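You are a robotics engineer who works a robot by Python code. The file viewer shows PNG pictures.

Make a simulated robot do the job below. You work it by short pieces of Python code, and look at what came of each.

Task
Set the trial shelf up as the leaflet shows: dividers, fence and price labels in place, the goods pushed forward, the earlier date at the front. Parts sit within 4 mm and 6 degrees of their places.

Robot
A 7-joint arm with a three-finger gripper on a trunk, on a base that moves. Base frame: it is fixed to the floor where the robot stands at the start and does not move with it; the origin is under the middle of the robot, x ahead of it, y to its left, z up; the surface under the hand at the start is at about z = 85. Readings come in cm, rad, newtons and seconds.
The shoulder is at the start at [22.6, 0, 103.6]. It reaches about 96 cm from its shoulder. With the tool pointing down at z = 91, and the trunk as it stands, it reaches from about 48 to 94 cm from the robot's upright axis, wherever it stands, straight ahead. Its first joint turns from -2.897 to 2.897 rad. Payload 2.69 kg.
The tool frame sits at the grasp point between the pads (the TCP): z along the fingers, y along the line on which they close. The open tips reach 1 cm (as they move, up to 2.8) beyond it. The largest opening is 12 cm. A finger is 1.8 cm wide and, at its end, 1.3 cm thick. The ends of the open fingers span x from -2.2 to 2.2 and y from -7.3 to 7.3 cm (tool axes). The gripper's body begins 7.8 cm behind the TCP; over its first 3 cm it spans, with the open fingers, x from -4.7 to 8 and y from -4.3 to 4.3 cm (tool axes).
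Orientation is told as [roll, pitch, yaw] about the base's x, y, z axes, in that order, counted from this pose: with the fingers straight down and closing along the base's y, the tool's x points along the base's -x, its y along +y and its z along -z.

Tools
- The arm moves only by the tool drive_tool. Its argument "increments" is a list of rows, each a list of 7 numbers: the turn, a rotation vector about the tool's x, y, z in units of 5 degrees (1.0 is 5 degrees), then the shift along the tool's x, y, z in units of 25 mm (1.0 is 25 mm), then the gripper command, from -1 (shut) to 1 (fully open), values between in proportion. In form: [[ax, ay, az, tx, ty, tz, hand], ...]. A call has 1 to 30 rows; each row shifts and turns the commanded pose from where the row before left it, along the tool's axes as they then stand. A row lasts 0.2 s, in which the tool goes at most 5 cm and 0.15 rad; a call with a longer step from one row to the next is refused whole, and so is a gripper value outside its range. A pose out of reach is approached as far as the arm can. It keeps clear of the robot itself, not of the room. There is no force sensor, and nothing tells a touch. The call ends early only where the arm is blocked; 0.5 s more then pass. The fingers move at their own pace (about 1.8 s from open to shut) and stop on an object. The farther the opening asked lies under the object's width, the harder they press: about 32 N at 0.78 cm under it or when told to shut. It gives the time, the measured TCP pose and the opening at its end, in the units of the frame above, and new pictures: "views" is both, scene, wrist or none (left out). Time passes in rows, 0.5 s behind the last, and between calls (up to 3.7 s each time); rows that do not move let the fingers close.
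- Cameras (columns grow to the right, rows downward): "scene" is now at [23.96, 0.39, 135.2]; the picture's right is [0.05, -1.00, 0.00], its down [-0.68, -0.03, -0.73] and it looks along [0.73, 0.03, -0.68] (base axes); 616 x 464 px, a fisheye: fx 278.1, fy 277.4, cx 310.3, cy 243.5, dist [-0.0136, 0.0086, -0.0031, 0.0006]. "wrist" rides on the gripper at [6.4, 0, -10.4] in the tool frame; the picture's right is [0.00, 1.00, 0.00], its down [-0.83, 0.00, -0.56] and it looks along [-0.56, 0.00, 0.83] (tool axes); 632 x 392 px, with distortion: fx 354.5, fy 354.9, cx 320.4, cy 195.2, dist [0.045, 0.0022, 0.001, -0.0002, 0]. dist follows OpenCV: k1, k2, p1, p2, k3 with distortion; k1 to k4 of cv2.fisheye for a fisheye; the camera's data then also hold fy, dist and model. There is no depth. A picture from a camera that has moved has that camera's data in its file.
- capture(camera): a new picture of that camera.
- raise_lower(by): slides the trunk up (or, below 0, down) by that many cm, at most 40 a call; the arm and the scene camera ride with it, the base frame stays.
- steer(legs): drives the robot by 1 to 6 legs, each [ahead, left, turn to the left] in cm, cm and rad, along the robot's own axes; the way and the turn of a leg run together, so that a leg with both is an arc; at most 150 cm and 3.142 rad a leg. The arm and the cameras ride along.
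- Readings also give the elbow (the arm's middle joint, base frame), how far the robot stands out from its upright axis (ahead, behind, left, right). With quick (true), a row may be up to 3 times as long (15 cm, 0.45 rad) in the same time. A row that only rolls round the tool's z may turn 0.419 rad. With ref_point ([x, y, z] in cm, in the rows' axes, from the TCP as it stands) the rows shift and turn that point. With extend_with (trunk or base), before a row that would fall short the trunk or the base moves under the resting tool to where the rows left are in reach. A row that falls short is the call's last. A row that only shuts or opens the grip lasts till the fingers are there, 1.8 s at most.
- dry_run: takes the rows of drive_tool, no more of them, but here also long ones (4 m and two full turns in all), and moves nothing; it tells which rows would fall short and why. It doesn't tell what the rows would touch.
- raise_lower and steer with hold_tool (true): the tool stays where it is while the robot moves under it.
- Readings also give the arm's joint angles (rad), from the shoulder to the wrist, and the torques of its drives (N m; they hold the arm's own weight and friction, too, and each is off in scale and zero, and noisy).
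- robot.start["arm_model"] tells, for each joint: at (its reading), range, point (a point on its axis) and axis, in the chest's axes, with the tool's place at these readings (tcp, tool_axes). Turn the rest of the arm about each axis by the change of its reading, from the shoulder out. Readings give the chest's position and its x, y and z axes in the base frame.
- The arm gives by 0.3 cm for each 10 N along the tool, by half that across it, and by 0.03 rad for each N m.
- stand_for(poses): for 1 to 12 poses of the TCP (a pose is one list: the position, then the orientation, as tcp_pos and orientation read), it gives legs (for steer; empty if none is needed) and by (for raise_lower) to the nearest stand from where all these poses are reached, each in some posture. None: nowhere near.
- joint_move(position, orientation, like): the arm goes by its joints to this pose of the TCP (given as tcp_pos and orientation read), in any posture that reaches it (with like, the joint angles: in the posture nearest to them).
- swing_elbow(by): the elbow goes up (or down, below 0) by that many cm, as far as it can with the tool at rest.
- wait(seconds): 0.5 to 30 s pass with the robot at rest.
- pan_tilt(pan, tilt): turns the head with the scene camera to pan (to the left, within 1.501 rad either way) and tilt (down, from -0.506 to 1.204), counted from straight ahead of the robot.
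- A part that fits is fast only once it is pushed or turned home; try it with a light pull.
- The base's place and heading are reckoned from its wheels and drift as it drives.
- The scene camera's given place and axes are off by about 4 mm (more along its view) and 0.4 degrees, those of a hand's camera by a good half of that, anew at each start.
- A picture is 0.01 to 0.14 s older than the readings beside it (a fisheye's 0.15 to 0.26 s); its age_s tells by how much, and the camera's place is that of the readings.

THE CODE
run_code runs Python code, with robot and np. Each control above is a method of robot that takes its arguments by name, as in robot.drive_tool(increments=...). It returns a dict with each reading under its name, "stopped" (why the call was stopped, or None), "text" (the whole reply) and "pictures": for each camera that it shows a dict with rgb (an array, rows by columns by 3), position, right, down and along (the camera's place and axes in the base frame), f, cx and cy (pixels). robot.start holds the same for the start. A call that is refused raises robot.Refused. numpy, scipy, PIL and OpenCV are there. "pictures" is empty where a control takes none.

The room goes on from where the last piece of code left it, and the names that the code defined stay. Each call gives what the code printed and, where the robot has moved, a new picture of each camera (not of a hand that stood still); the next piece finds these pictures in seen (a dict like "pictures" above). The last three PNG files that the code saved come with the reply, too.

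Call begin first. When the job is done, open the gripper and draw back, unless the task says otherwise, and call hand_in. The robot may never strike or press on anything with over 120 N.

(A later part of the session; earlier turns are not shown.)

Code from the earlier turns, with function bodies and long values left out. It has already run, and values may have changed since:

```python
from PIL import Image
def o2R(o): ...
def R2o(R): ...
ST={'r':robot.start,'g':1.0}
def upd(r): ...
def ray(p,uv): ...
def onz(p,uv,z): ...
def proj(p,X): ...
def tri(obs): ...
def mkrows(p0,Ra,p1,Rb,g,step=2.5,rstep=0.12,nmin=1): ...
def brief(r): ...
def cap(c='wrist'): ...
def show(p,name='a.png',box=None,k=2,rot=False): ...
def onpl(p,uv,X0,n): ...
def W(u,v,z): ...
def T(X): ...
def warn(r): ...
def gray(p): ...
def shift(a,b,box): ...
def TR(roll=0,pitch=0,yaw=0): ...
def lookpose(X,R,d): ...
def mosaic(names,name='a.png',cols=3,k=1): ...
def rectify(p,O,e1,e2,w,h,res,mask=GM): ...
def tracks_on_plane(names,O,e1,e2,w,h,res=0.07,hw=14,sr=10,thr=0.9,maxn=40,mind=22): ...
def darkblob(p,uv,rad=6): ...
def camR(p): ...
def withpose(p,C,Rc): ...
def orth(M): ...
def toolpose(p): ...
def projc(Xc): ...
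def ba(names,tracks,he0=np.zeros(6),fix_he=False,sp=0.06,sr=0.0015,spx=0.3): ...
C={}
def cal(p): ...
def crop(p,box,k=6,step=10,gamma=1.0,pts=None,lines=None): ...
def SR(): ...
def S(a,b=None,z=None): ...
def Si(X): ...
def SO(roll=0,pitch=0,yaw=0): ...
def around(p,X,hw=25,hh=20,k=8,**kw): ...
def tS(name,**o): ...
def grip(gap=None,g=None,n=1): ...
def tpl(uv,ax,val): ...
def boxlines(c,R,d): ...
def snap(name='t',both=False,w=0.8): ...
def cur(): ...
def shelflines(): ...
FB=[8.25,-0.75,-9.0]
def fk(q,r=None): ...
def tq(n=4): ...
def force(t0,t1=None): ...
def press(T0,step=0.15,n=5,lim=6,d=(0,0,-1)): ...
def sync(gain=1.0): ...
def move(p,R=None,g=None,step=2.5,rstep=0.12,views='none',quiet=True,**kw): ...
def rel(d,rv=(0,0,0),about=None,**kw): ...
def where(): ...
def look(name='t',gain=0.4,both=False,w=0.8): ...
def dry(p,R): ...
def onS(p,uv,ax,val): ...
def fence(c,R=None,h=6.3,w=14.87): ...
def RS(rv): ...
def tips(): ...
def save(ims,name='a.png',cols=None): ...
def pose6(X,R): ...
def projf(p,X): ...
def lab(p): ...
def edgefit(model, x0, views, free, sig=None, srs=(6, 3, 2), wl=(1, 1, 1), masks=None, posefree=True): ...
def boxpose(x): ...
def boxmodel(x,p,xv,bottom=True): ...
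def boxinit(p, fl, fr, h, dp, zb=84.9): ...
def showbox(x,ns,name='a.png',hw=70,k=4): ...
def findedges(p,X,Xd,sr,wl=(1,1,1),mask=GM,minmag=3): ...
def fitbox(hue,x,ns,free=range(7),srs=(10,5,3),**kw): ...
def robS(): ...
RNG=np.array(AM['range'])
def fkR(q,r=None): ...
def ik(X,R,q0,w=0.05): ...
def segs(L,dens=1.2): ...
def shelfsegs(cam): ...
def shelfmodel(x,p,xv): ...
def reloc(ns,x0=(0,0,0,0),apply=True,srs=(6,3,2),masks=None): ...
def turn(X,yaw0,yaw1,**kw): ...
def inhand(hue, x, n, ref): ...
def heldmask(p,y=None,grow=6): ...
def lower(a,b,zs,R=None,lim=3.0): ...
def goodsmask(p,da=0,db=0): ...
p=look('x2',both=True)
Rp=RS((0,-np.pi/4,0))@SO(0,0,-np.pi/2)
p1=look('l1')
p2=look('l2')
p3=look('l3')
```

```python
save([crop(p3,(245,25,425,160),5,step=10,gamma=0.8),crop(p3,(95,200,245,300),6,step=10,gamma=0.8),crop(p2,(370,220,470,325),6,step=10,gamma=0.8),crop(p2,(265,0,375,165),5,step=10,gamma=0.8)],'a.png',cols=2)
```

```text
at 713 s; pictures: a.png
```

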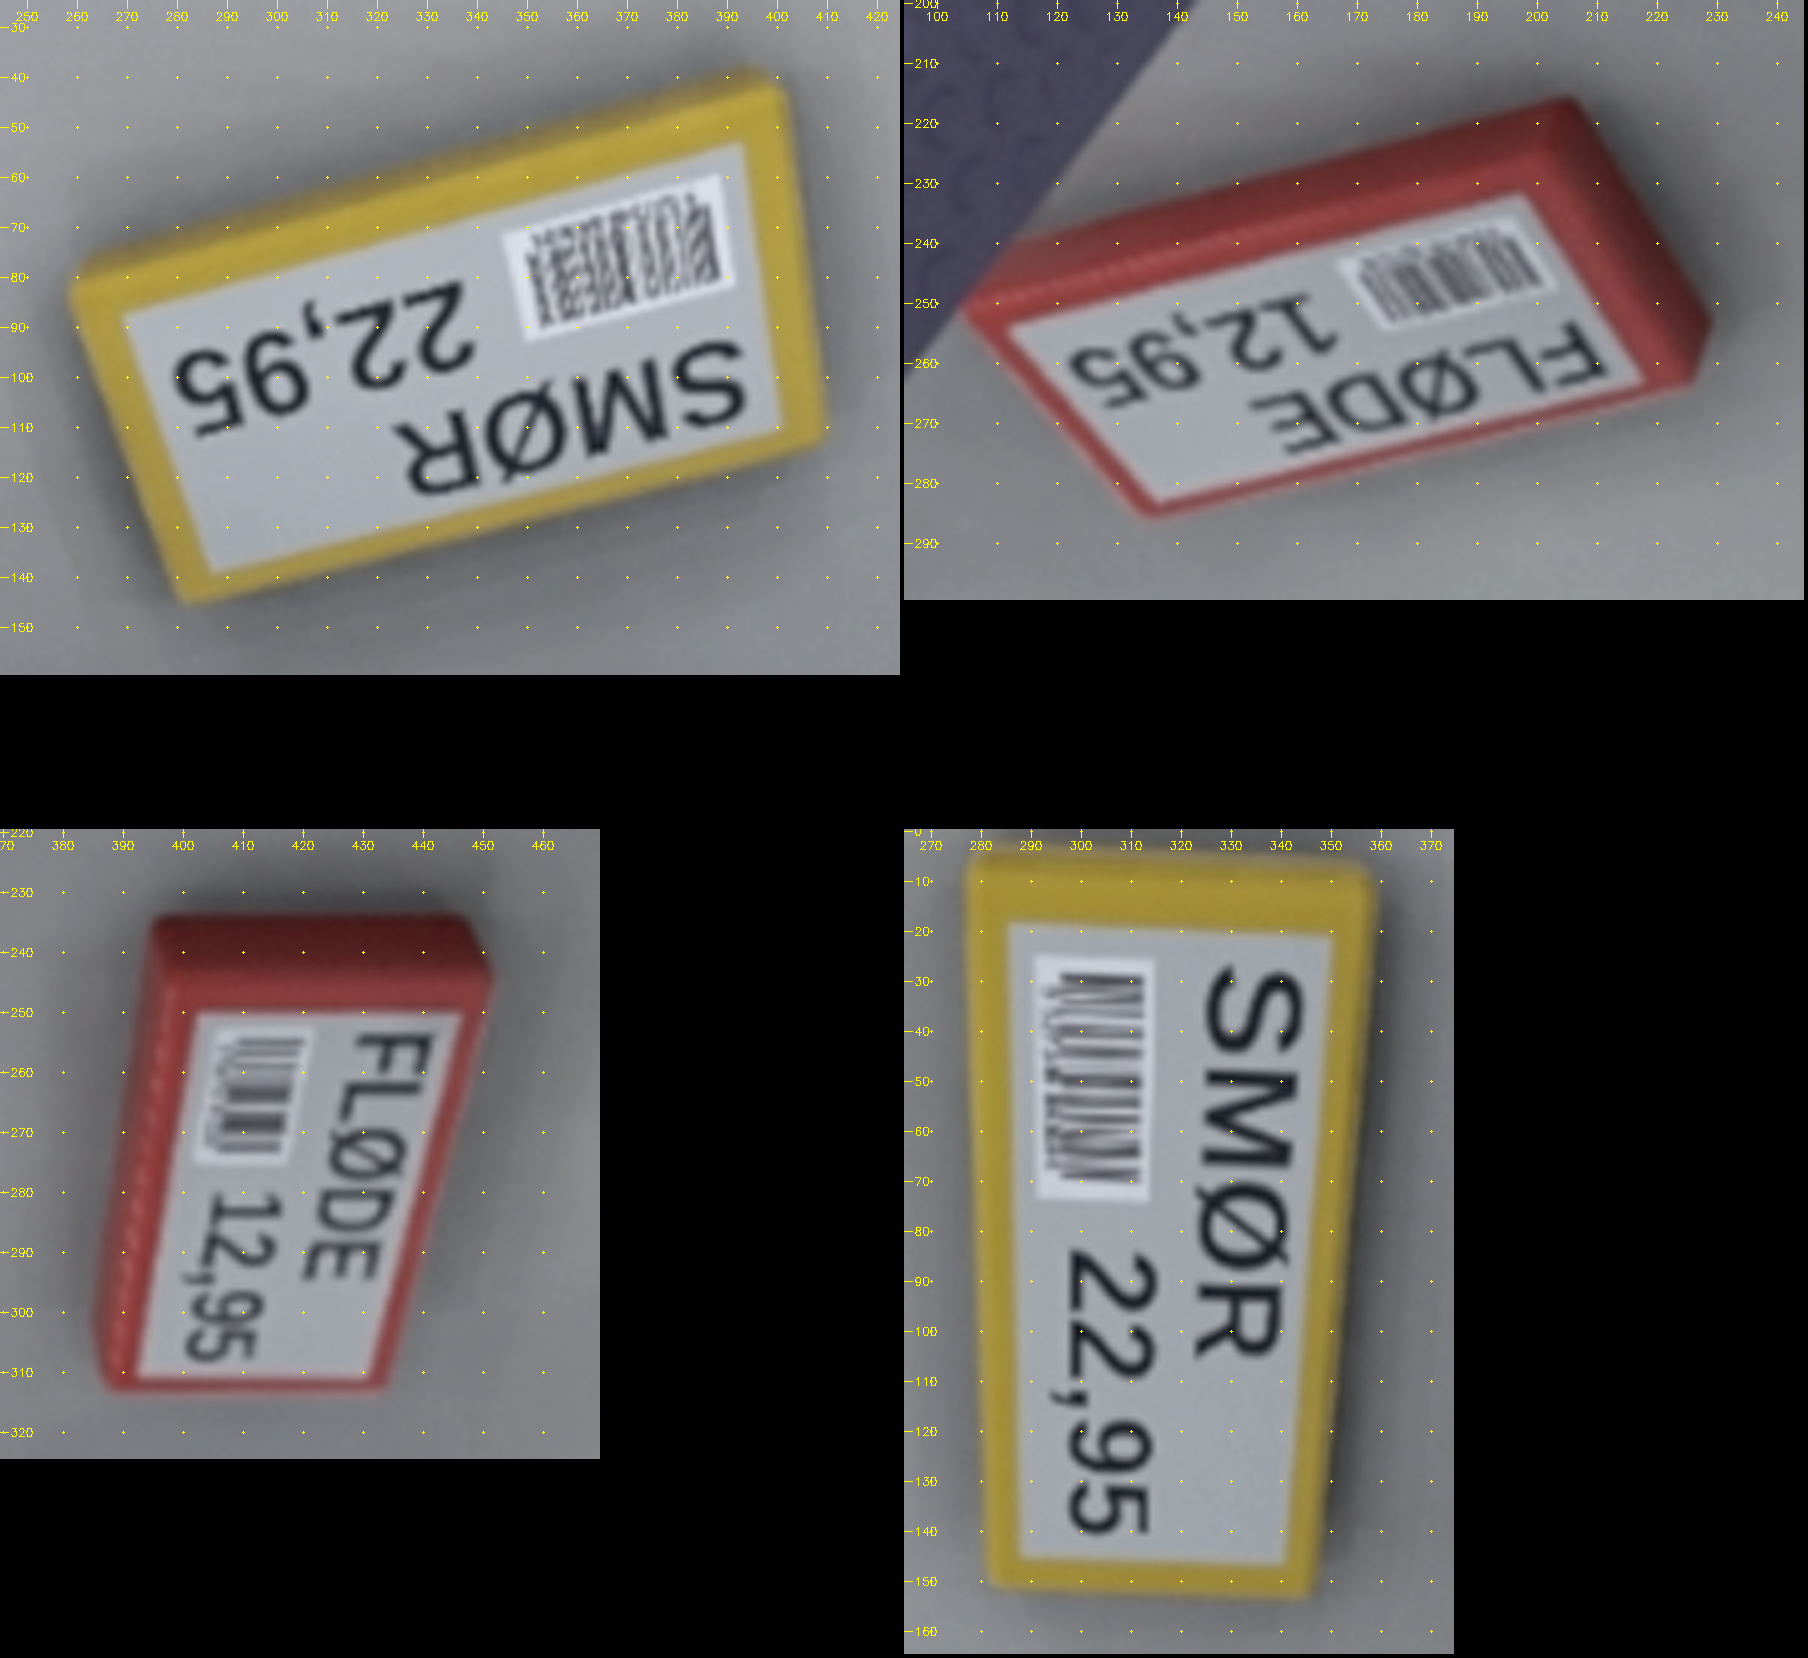

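```python
Y=[tS('BL',l3=(393,53),l2=(285.2,18.2)),tS('BR',l3=(269,87.7),l2=(287.6,145.2)),tS('TR',l3=(286.7,139.3),l2=(341,146.6)),tS('TL',l3=(401.5,110.3),l2=(350.5,21))]
Rr_=[tS('BL',l3=(197.5,231.7),l2=(402.3,250)),tS('BR',l3=(111.7,253.8),l2=(392.2,311)),tS('TR',l3=(136.3,283),l2=(430.7,311)),tS('TL',l3=(218.3,263),l2=(446.5,250.2))]
for Q in (Y,Rr_):
    Q=np.array(Q);print(Q.mean(0),[round(np.linalg.norm(Q[i]-Q[(i+1)%4]),2) for i in range(4)])
c=np.mean(Y,0);xy=fitbox('y',np.array([c[0],c[1],-0.03,3.5,6.9,c[2]-85,85.0]),['l2','l3'],free=range(6),srs=(4,3,2));print(xy)
c=np.mean(Rr_,0);xr=fitbox('r',np.array([c[0],c[1],0,3.5,6.9,c[2]-85,85.0]),['l1','l2','l3'],srs=(4,3,2));print(xr)
showbox(xy,['l2','l3'],'a.png',hw=90,k=4);showbox(xr,['l1','l2','l3'],'b.png',hw=65,k=4)
```

```text
BL [ 6.58 45.15 86.18] [[-0.5, 0.6], [-0.5, -0.7]]
BR [ 6.39 39.17 86.24] [[-0.5, 0.8], [-0.5, -0.6]]
TR [ 9.23 39.03 86.1 ] [[-0.4, 0.7], [-0.4, -0.7]]
TL [ 9.39 45.07 86.18] [[-0.7, 0.9], [-0.7, -1.1]]
BL [13.49 31.64 86.15] [[-0.3, 0.5], [-0.3, -0.5]]
BR [13.5  25.65 86.19] [[-0.5, 0.9], [-0.4, -0.8]]
TR [16.39 25.53 86.08] [[-0.4, 0.6], [-0.3, -0.6]]
TL [16.31 31.68 86.16] [[-0.4, 0.7], [-0.4, -0.7]]
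[ 7.9  42.11 86.18] [np.float64(5.99), np.float64(2.84), np.float64(6.05), np.float64(2.82)]
[14.92 28.62 86.14] [np.float64(5.99), np.float64(2.9), np.float64(6.15), np.float64(2.83)]
fit [7.909, 42.076, -0.031, 3.625, 7.041, 0.864, 85.0] n [43, 50] med [0.17, 0.15]
[ 7.91 42.08 -0.03  3.62  7.04  0.86 85.  ]
fit [14.909, 28.599, 0.008, 3.501, 6.866, 1.094, 85.005] n [48, 48, 41] med [0.33, 0.11, 0.1]
[14.91 28.6   0.01  3.5   6.87  1.09 85.  ]
at 713 s; pictures: a.png, b.png
```

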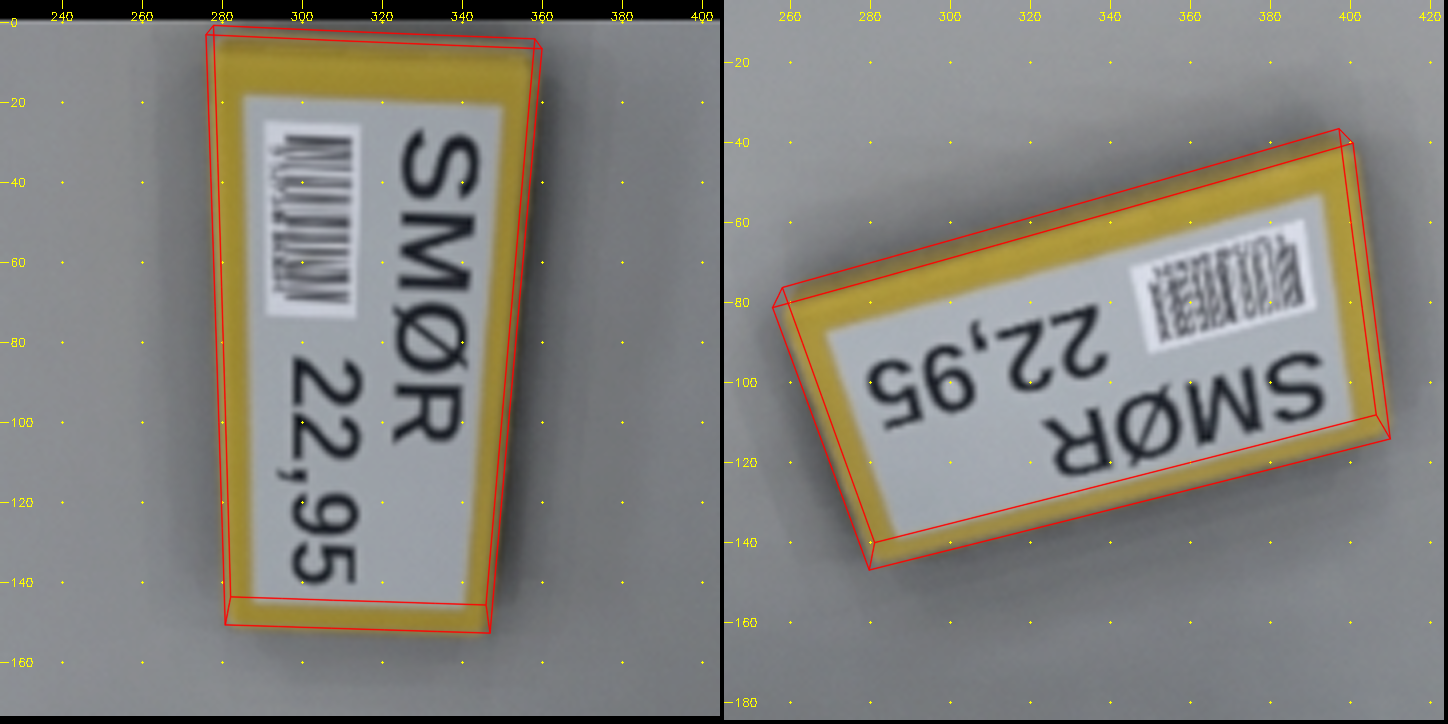

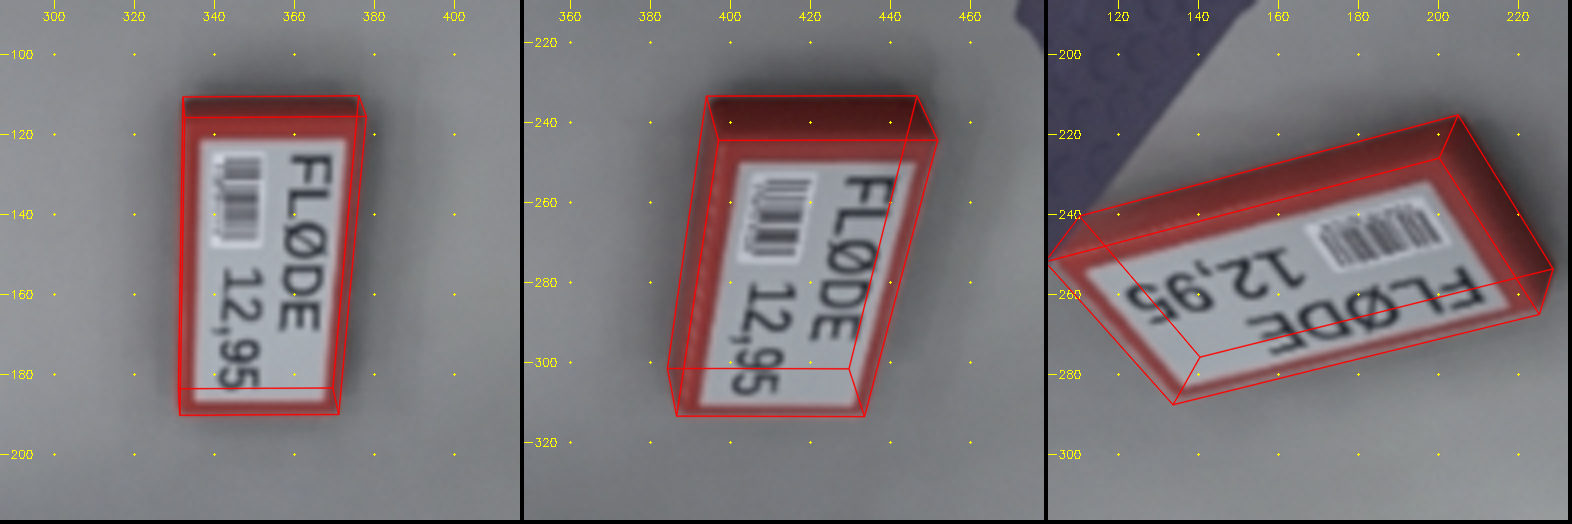

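```python
print(RNG.T, ST['r']['joint angles'], ST['r']['text'])
nS=np.array([-1,0,1])/np.sqrt(2);uS=np.array([1,0,1])/np.sqrt(2)
FC=lambda b:np.array([-3.89,b,87.9])
q0=np.array(ST['r']['joint angles'])
def test(da,db,dz,verbose=False):
    sh=SR()@np.array([da,db,dz]);out=[]
    q=np.array([1.281,1.929,-1.056,1.881,-1.044,1.911,-0.96])
    P=[(S(18,45,88.3),SO(0,0,-np.pi/2)),(S(8,42,88.3),SO(0,0,-np.pi/2)),(S(15,28.6,88.3),SO(0,0,-np.pi/2))]+[(S(FC(b)+nS*h),Rp) for b in FB for h in (10,3)]
    for X,R in P:
        q,e,el=ik(X-sh,R,q);m=np.minimum(q-RNG[:,0],RNG[:,1]-q)
        out.append((round(e,2),round(m.min(),2),int(m.argmin())+1))
        if verbose: print(np.round(q,2),round(e,2),np.round(el+[da,db,dz],1))
    print(da,db,dz,[(float(a),float(b),c) for a,b,c in out])
for da,db,dz in ((-10,15,0),(-12,20,0),(-8,25,0),(-14,15,0),(-10,10,-8),(-5,25,0)):
    test(da,db,dz)
```

```text
[[-2.86 -1.15 -2.57  0.03 -2.86 -2.01 -3.  ]
 [ 2.86  2.16  2.57  2.57  2.86  2.01  3.  ]] [0.309, 1.794, -1.44, 1.707, -1.33, 1.663, -1.422] clock: 713.5
tcp_pos: [84.03, 40.23, 93.02]
orientation: [0.002, 0.001, -0.506]
finger_gap: 12.02
joint angles: [0.309, 1.794, -1.44, 1.707, -1.33, 1.663, -1.422]
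joint torques: [-0.36, 11.94, 11.02, -1.68, -0.03, -0.01, -0.03]
elbow: [68.23, 7.89, 112.25]
trunk travel left (down, up): [-61.6, -0.3]
robot x, y, heading: [14.49, 26.58, -0.212]
stands out: [70.6, 30.6, 36.0, 30.6]
chest position: [26.36, 24.33, 103.91]
chest axes: [[0.9777, -0.2101, 0.0], [0.2101, 0.9777, 0.0], [0.0, 0.0, 1.0]]
head pan, tilt: [0.002, 0.754]
-10 15 0 [(0.0, 0.34, 6), (0.0, 0.35, 6), (0.0, 0.34, 6), (0.0, 0.02, 4), (0.0, 0.1, 4), (0.0, 0.24, 4), (0.0, 0.3, 4), (0.0, 0.47, 4), (0.0, 0.53, 4)]
-12 20 0 [(0.0, 0.34, 6), (0.0, 0.35, 6), (0.0, 0.34, 6), (0.0, 0.17, 4), (0.0, 0.25, 4), (0.0, 0.41, 4), (0.0, 0.47, 4), (0.0, 0.61, 6), (0.0, 0.7, 6)]
-8 25 0 [(0.0, 0.35, 6), (0.0, 0.36, 6), (0.0, 0.34, 6), (0.0, 0.24, 4), (0.0, 0.29, 4), (0.0, 0.5, 4), (0.0, 0.55, 4), (0.0, 0.59, 6), (0.0, 0.68, 6)]
-14 15 0 [(0.0, 0.34, 6), (0.0, 0.35, 6), (0.0, 0.34, 6), (0.0, 0.1, 4), (0.0, 0.19, 4), (0.0, 0.31, 4), (0.0, 0.39, 4), (0.0, 0.53, 4), (0.0, 0.61, 4)]
-10 10 -8 [(0.0, 0.24, 6), (0.0, 0.25, 6), (0.0, 0.23, 6), (0.0, 0.03, 4), (0.0, 0.06, 4), (0.0, 0.2, 4), (0.0, 0.23, 4), (0.0, 0.31, 6), (0.0, 0.39, 6)]
-5 25 0 [(0.0, 0.36, 6), (0.0, 0.36, 6), (0.0, 0.34, 6), (0.0, 0.2, 4), (0.0, 0.24, 4), (0.0, 0.47, 4), (0.0, 0.5, 4), (0.0, 0.56, 6), (0.0, 0.64, 6)]
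at 713 s; pictures: none, as the robot has not moved
```

```python
test(-11,23,0,True)
move(S(6,36,106),SO(0,0,-np.pi/2))
r=upd(robot.pan_tilt(pan=1.45,tilt=1.1));Image.fromarray(r['pictures']['scene']['rgb']).save('a.png')
r=upd(robot.pan_tilt(pan=0,tilt=0.754))
```

```text
[ 0.42  1.69 -1.53  1.1  -1.49  1.66 -0.89] 0.0 [-12.   25.2 108.2]
[ 0.71  1.69 -1.48  1.61 -1.45  1.66 -0.66] 0.0 [-16.8  15.9 108.4]
[ 0.77  1.68 -1.5   1.27 -1.49  1.67 -1.06] 0.0 [-18.   14.2 108.1]
[ 2.    1.17 -1.11  2.34 -1.74  1.4  -1.37] 0.0 [-57.3   4.6  91.2]
[ 1.91  1.11 -1.24  2.27 -1.91  1.33 -1.37] 0.0 [-54.    4.6  89. ]
[ 1.99  1.17 -1.07  2.09 -1.68  1.4  -1.62] 0.0 [-57.1   4.5  91.4]
[ 1.91  1.12 -1.17  2.02 -1.81  1.32 -1.62] 0.0 [-54.    4.4  89.4]
[ 1.94  1.2  -1.03  1.82 -1.63  1.4  -1.83] 0.0 [-55.7   3.6  92.6]
[ 1.86  1.15 -1.11  1.76 -1.73  1.31 -1.84] 0.0 [-52.6   3.5  90.7]
-11 23 0 [(0.0, 0.34, 6), (0.0, 0.35, 6), (0.0, 0.34, 6), (0.0, 0.23, 4), (0.0, 0.3, 4), (0.0, 0.48, 4), (0.0, 0.54, 4), (0.0, 0.61, 6), (0.0, 0.7, 6)]
at 720 s; pictures: scene, wrist, a.png
```

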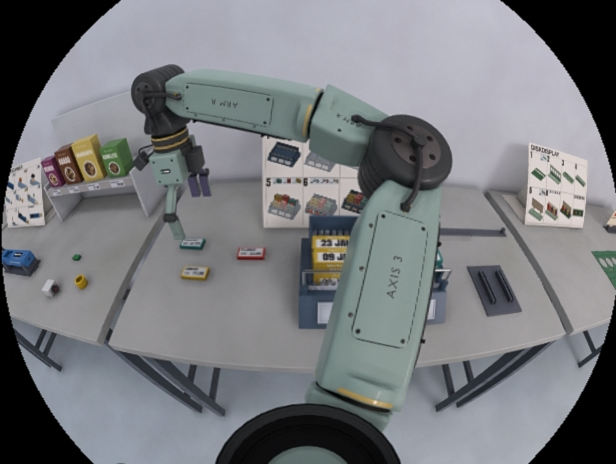

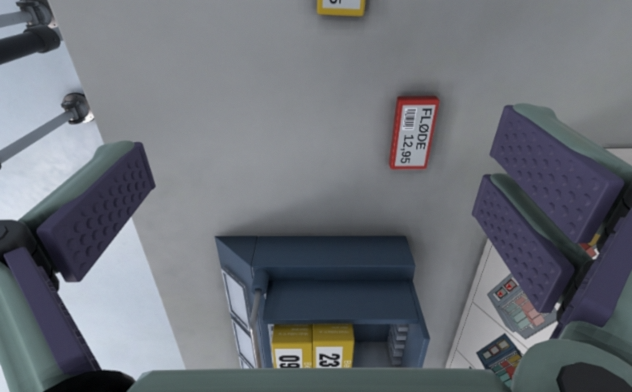

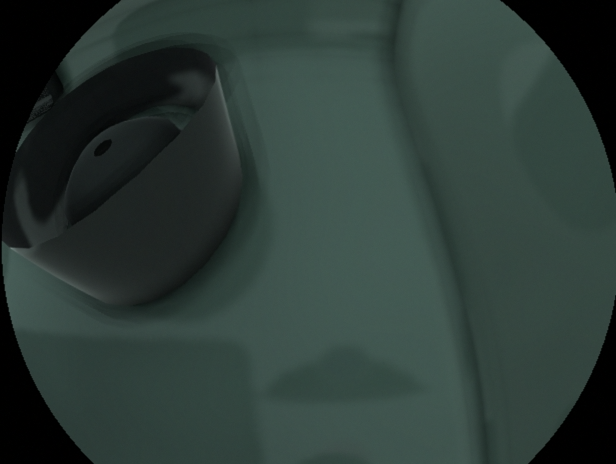

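```python
r=upd(robot.pan_tilt(pan=1.0,tilt=0.6));Image.fromarray(r['pictures']['scene']['rgb']).save('a.png')
r=upd(robot.pan_tilt(pan=0,tilt=0.754))
```

```text
at 723 s; pictures: scene, wrist, a.png
```

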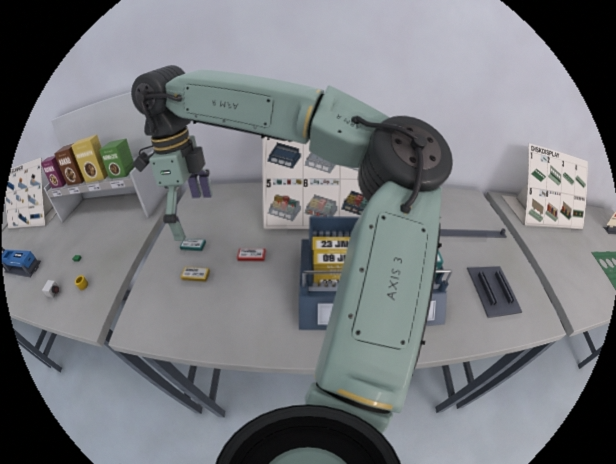

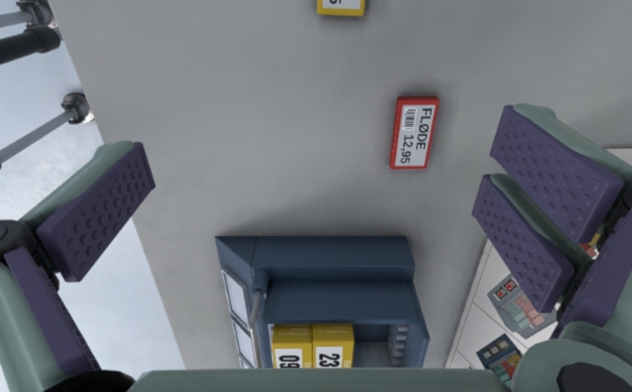

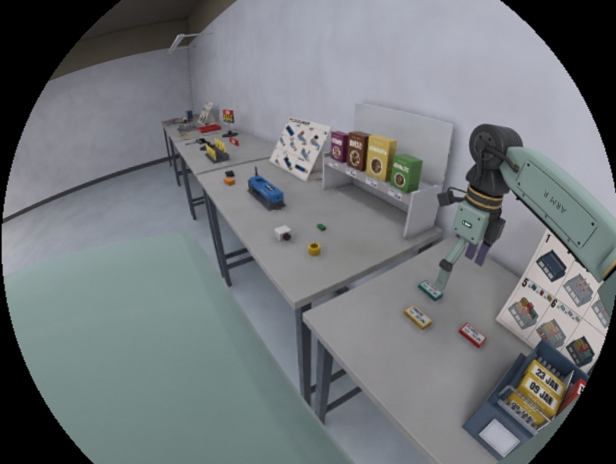

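```python
move(S(6,20,107),SO(0,0,-np.pi/2))
r=upd(robot.steer(legs=[[-11,23,0]]));print(r['stopped'],robS())
snap('t');sync();where()
move(S(-4,6,109),SO(0,0,-1.2));look('r1');print(ST['r']['joint angles'],Si(ST['r']['elbow']))
move(S(-5,2,107),SO(0,0.1,0));look('r2');print(ST['r']['joint angles'],Si(ST['r']['elbow']))
save([crop(C[n],(0,0,632,392),2,step=50,gamma=0.8,lines=shelflines()) for n in ('r1','r2')],'a.png',cols=1)
```

```text
None (array([-68.44,  36.42]), np.float64(-0.006216733267632418))
S pos [ -4.65  42.89 106.92] rpy mrad [    3.99     2.35 -1572.41] cmd err [0. 0. 0.] [0. 0. 0.] gap 12.02
S pos [ -4.04   5.93 109.19] rpy mrad [   -3.85     4.47 -1204.51] cmd err [-0.04 -0.07  0.19] [ 2.78  5.2  -4.5 ] gap 12.02
[1.388, 1.922, -1.189, 1.415, -1.251, 1.984, -1.778] [-36.46   4.48 117.39]
!! None ['out of reach, approached as far as the arm can: row 11 (row 11: joint 6, 7 at its end (1 is at the shoulder); short by 0.4 cm and 0.087 rad)']
now at [ -4.84   2.39 107.23] [1.381, 1.93, -1.281, 1.323, -1.267, 2.016, -3.009]
Traceback (most recent call last):
  File "code106", line 5, in <module>
    move(S(-5,2,107),SO(0,0.1,0));look('r2');print(ST['r']['joint angles'],Si(ST['r']['elbow']))
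    ~~~~^^^^^^^^^^^^^^^^^^^^^^^^^
  File "code35", line 25, in move
    upd(robot.wait(seconds=0.5));sync();print('now at',Si(CMD['p']),r['joint angles']);raise RuntimeError('move fell short')
                                                                                       ^^^^^^^^^^^^^^^^^^^^^^^^^^^^^^^^^^^^^
RuntimeError: move fell short
at 737 s; pictures: scene, wrist
```

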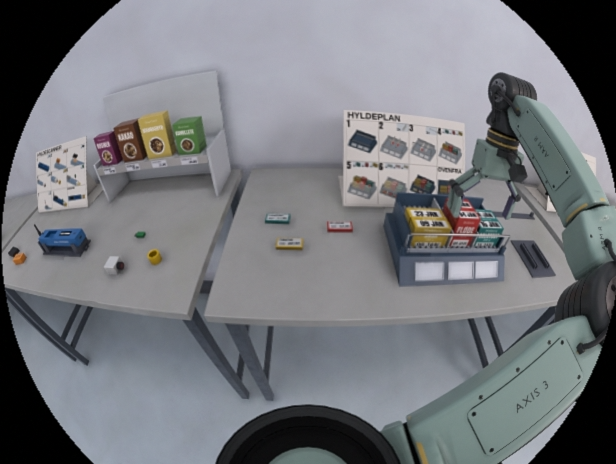

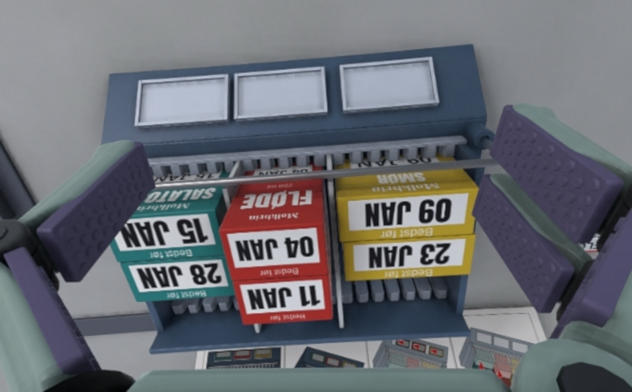

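```python
look('r2')
save([crop(C[n],(0,0,632,392),2,step=50,gamma=0.8,lines=shelflines()) for n in ('r1','r2')],'a.png',cols=1)
```

```text
S pos [ -4.83   2.36 107.25] rpy mrad [ -6.13  90.28 -85.49] cmd err [ 0.01 -0.03  0.02] [-0.11  0.29 -2.26] gap 12.02
at 738 s; pictures: scene, wrist, a.png
```

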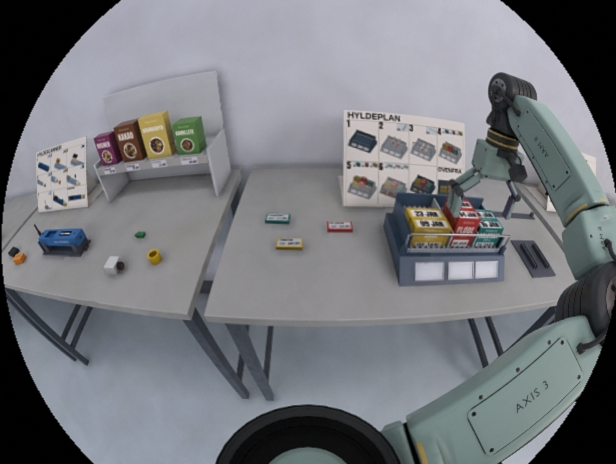

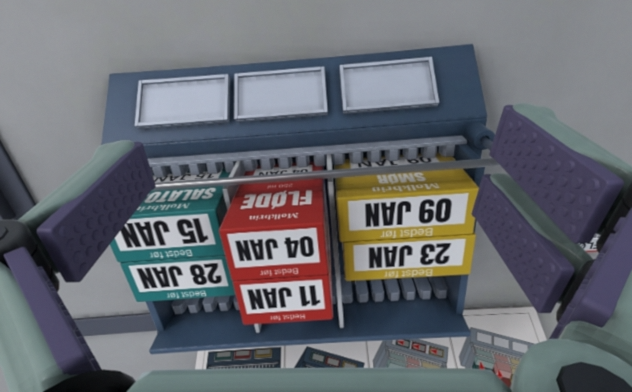

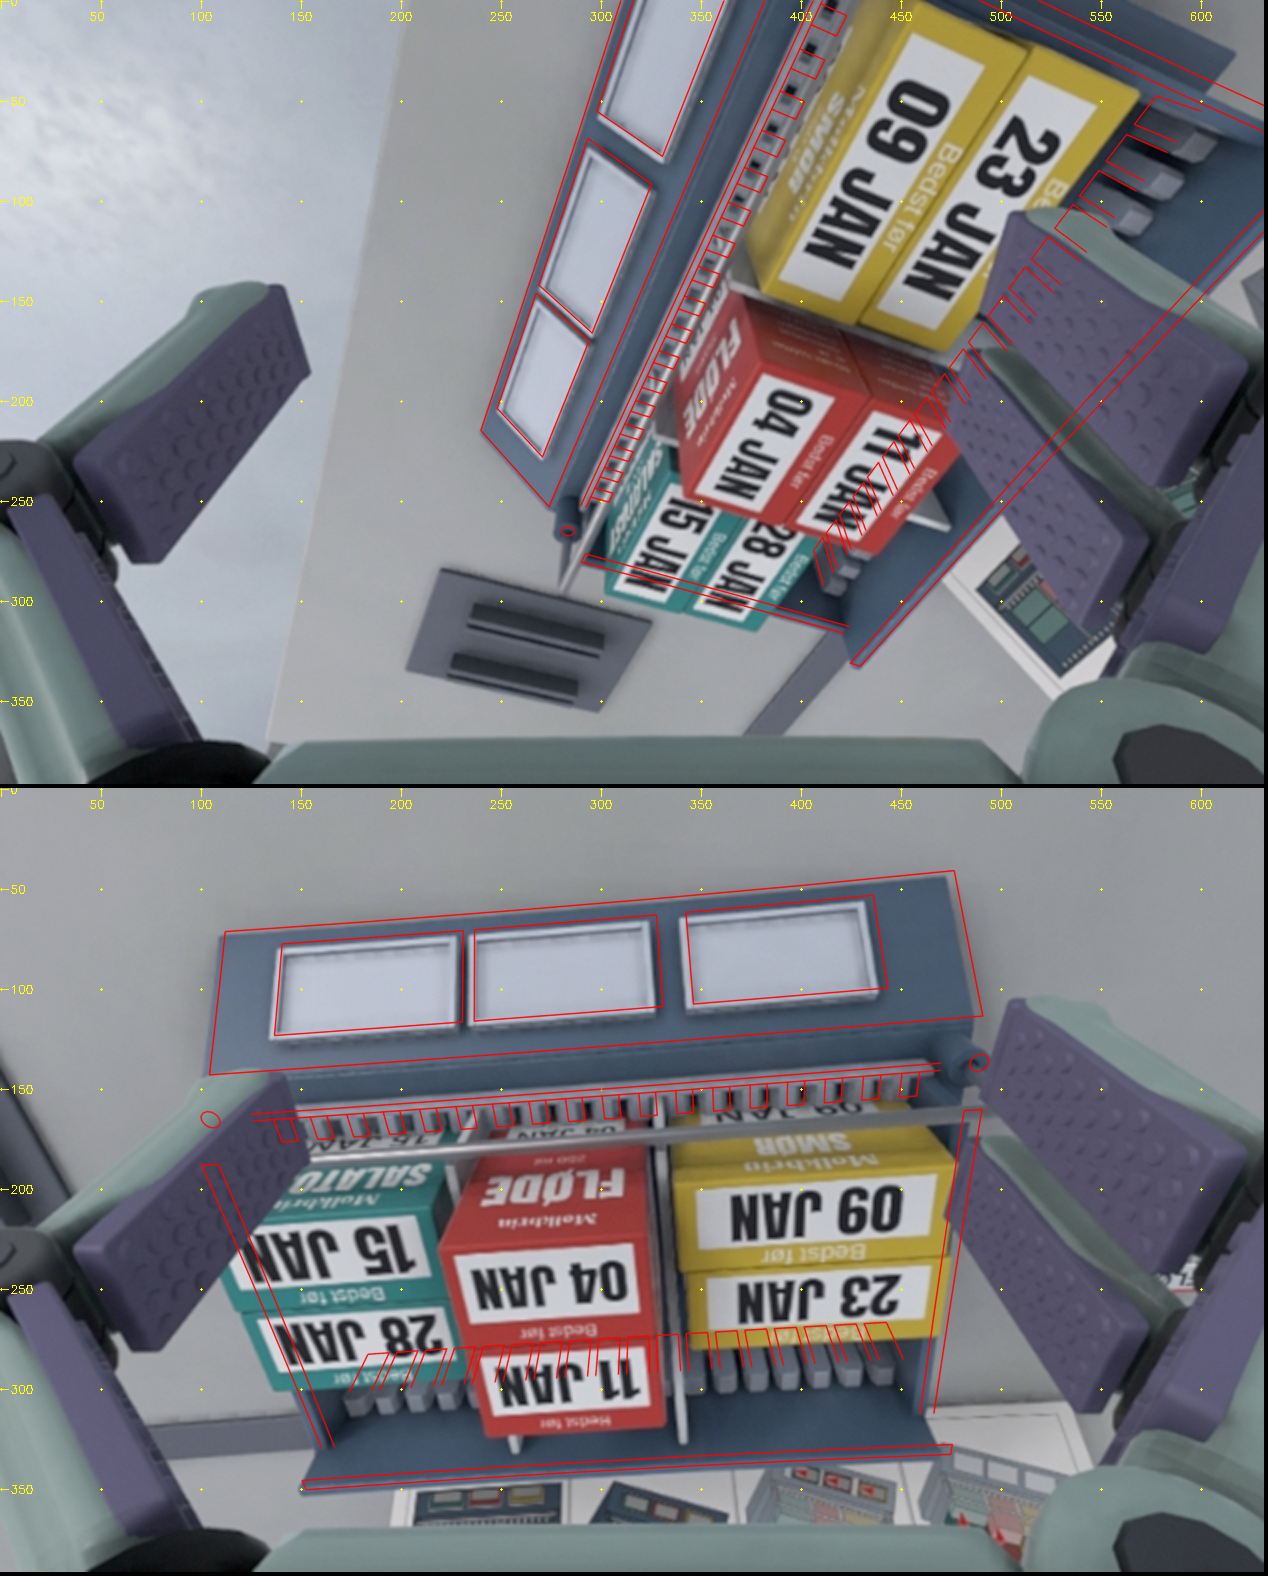

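```python
ns=['r1','r2'];da,db=0.2,-0.25
reloc(ns,(da,db,0,0),srs=(3,2,2),masks=[goodsmask(C[n],da,db) for n in ns])
Rp=RS((0,-np.pi/4,0))@SO(0,0,-np.pi/2)
move(S(-8,4,106),SO(0,0,-np.pi/2))
dry(S(FC(4)+nS*12),Rp)
move(S(FC(4)+nS*12),Rp);look('f1');print(ST['r']['joint angles'],Si(ST['r']['elbow']))
move(S(FC(5)+nS*5),Rp);look('f2');print(ST['r']['joint angles'],Si(ST['r']['elbow']))
save([crop(C[n],(0,0,632,392),2,step=50,gamma=0.9,lines=shelflines()[-3:]) for n in ('f1','f2')],'a.png',cols=1)
```

```text
fit [0.105, -0.309, -0.002, 0.061] n [85, 113] med [0.08, 0.24]
every row is in reach
S pos [-12.35   3.94  96.42] rpy mrad [  784.99     0.31 -1572.32] cmd err [ 0.02 -0.06  0.04] [ 0.31  0.41 -1.52] gap 12.02
[2.079, 1.265, -1.117, 2.238, -1.614, 1.328, -1.485] [-59.8    4.57  94.72]
S pos [-7.46  4.92 91.41] rpy mrad [  785.05     1.06 -1571.85] cmd err [-0.03 -0.08 -0.02] [ 1.06  0.35 -1.05] gap 12.02
[1.988, 1.216, -1.25, 2.213, -1.787, 1.253, -1.438] [-56.69   3.77  92.24]
at 746 s; pictures: scene, wrist, a.png
```

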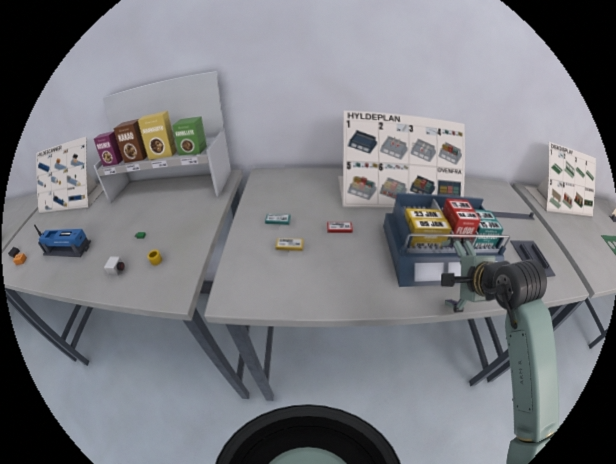

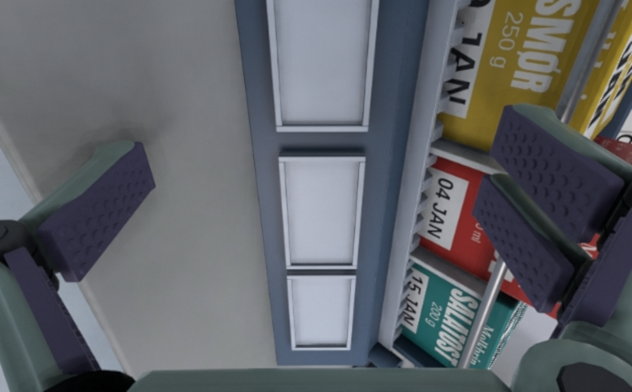

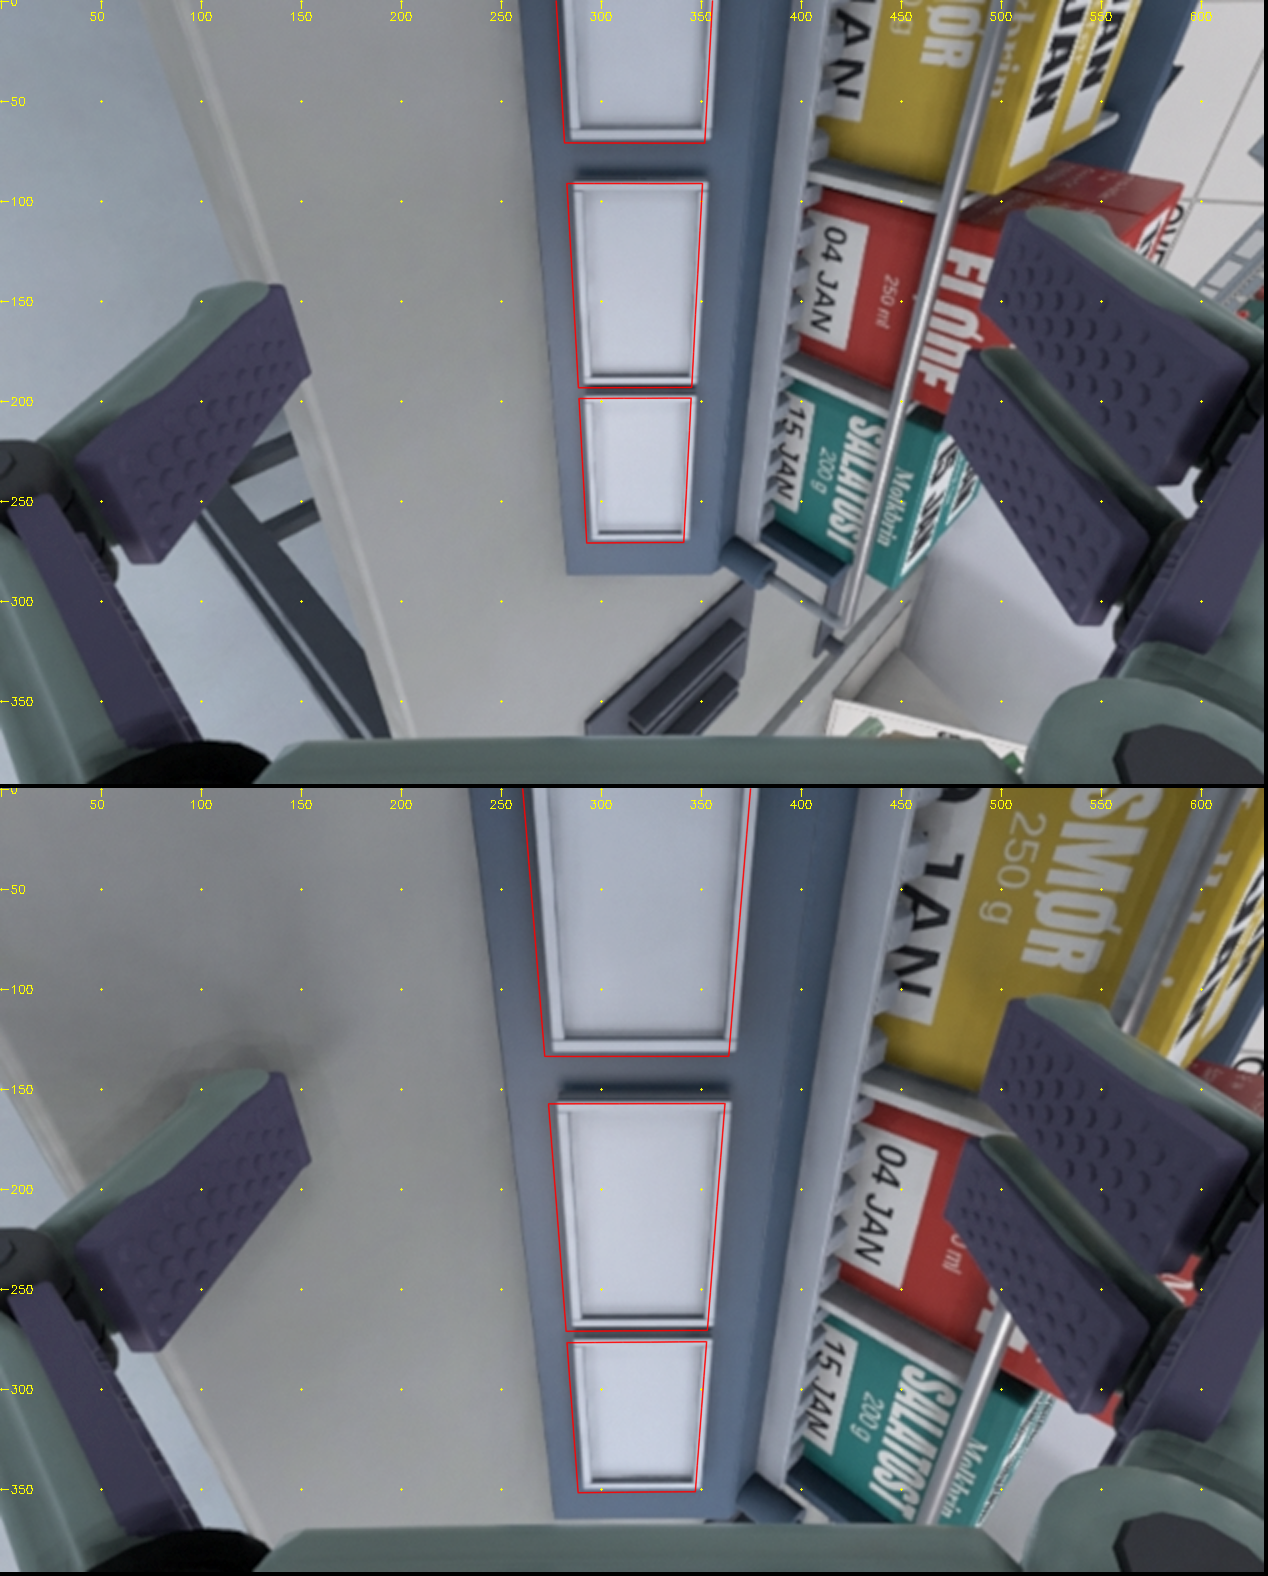

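```python
move(S(FC(5)+nS*7),Rp)
move(S(FC(17)+nS*7),Rp);look('f3')
move(S(FC(10)+nS*7),Rp);look('f4')
move(S(FC(-7)+nS*7),Rp);look('f5')
save([crop(C[n],(230,0,420,392),3,step=20,gamma=1.3) for n in ('f3','f4','f5')],'a.png',cols=3)
save([crop(C['f2'],(255,100,385,180),8,step=10,gamma=1.3),crop(C['f2'],(265,240,375,360),8,step=10,gamma=1.3)],'b.png',cols=2)
```

```text
S pos [-8.92 16.97 92.87] rpy mrad [  783.42     1.79 -1571.56] cmd err [-0.08 -0.03  0.02] [ 1.79  1.98 -0.76] gap 12.02
S pos [-8.9   9.96 92.84] rpy mrad [  785.61    -0.37 -1573.13] cmd err [-0.06 -0.04 -0.01] [-0.37 -0.22 -2.33] gap 12.02
S pos [-8.88 -6.9  92.85] rpy mrad [  784.76     0.34 -1574.41] cmd err [-0.04  0.1   0.  ] [ 0.34  0.64 -3.61] gap 12.02
at 753 s; pictures: scene, wrist, a.png, b.png
```

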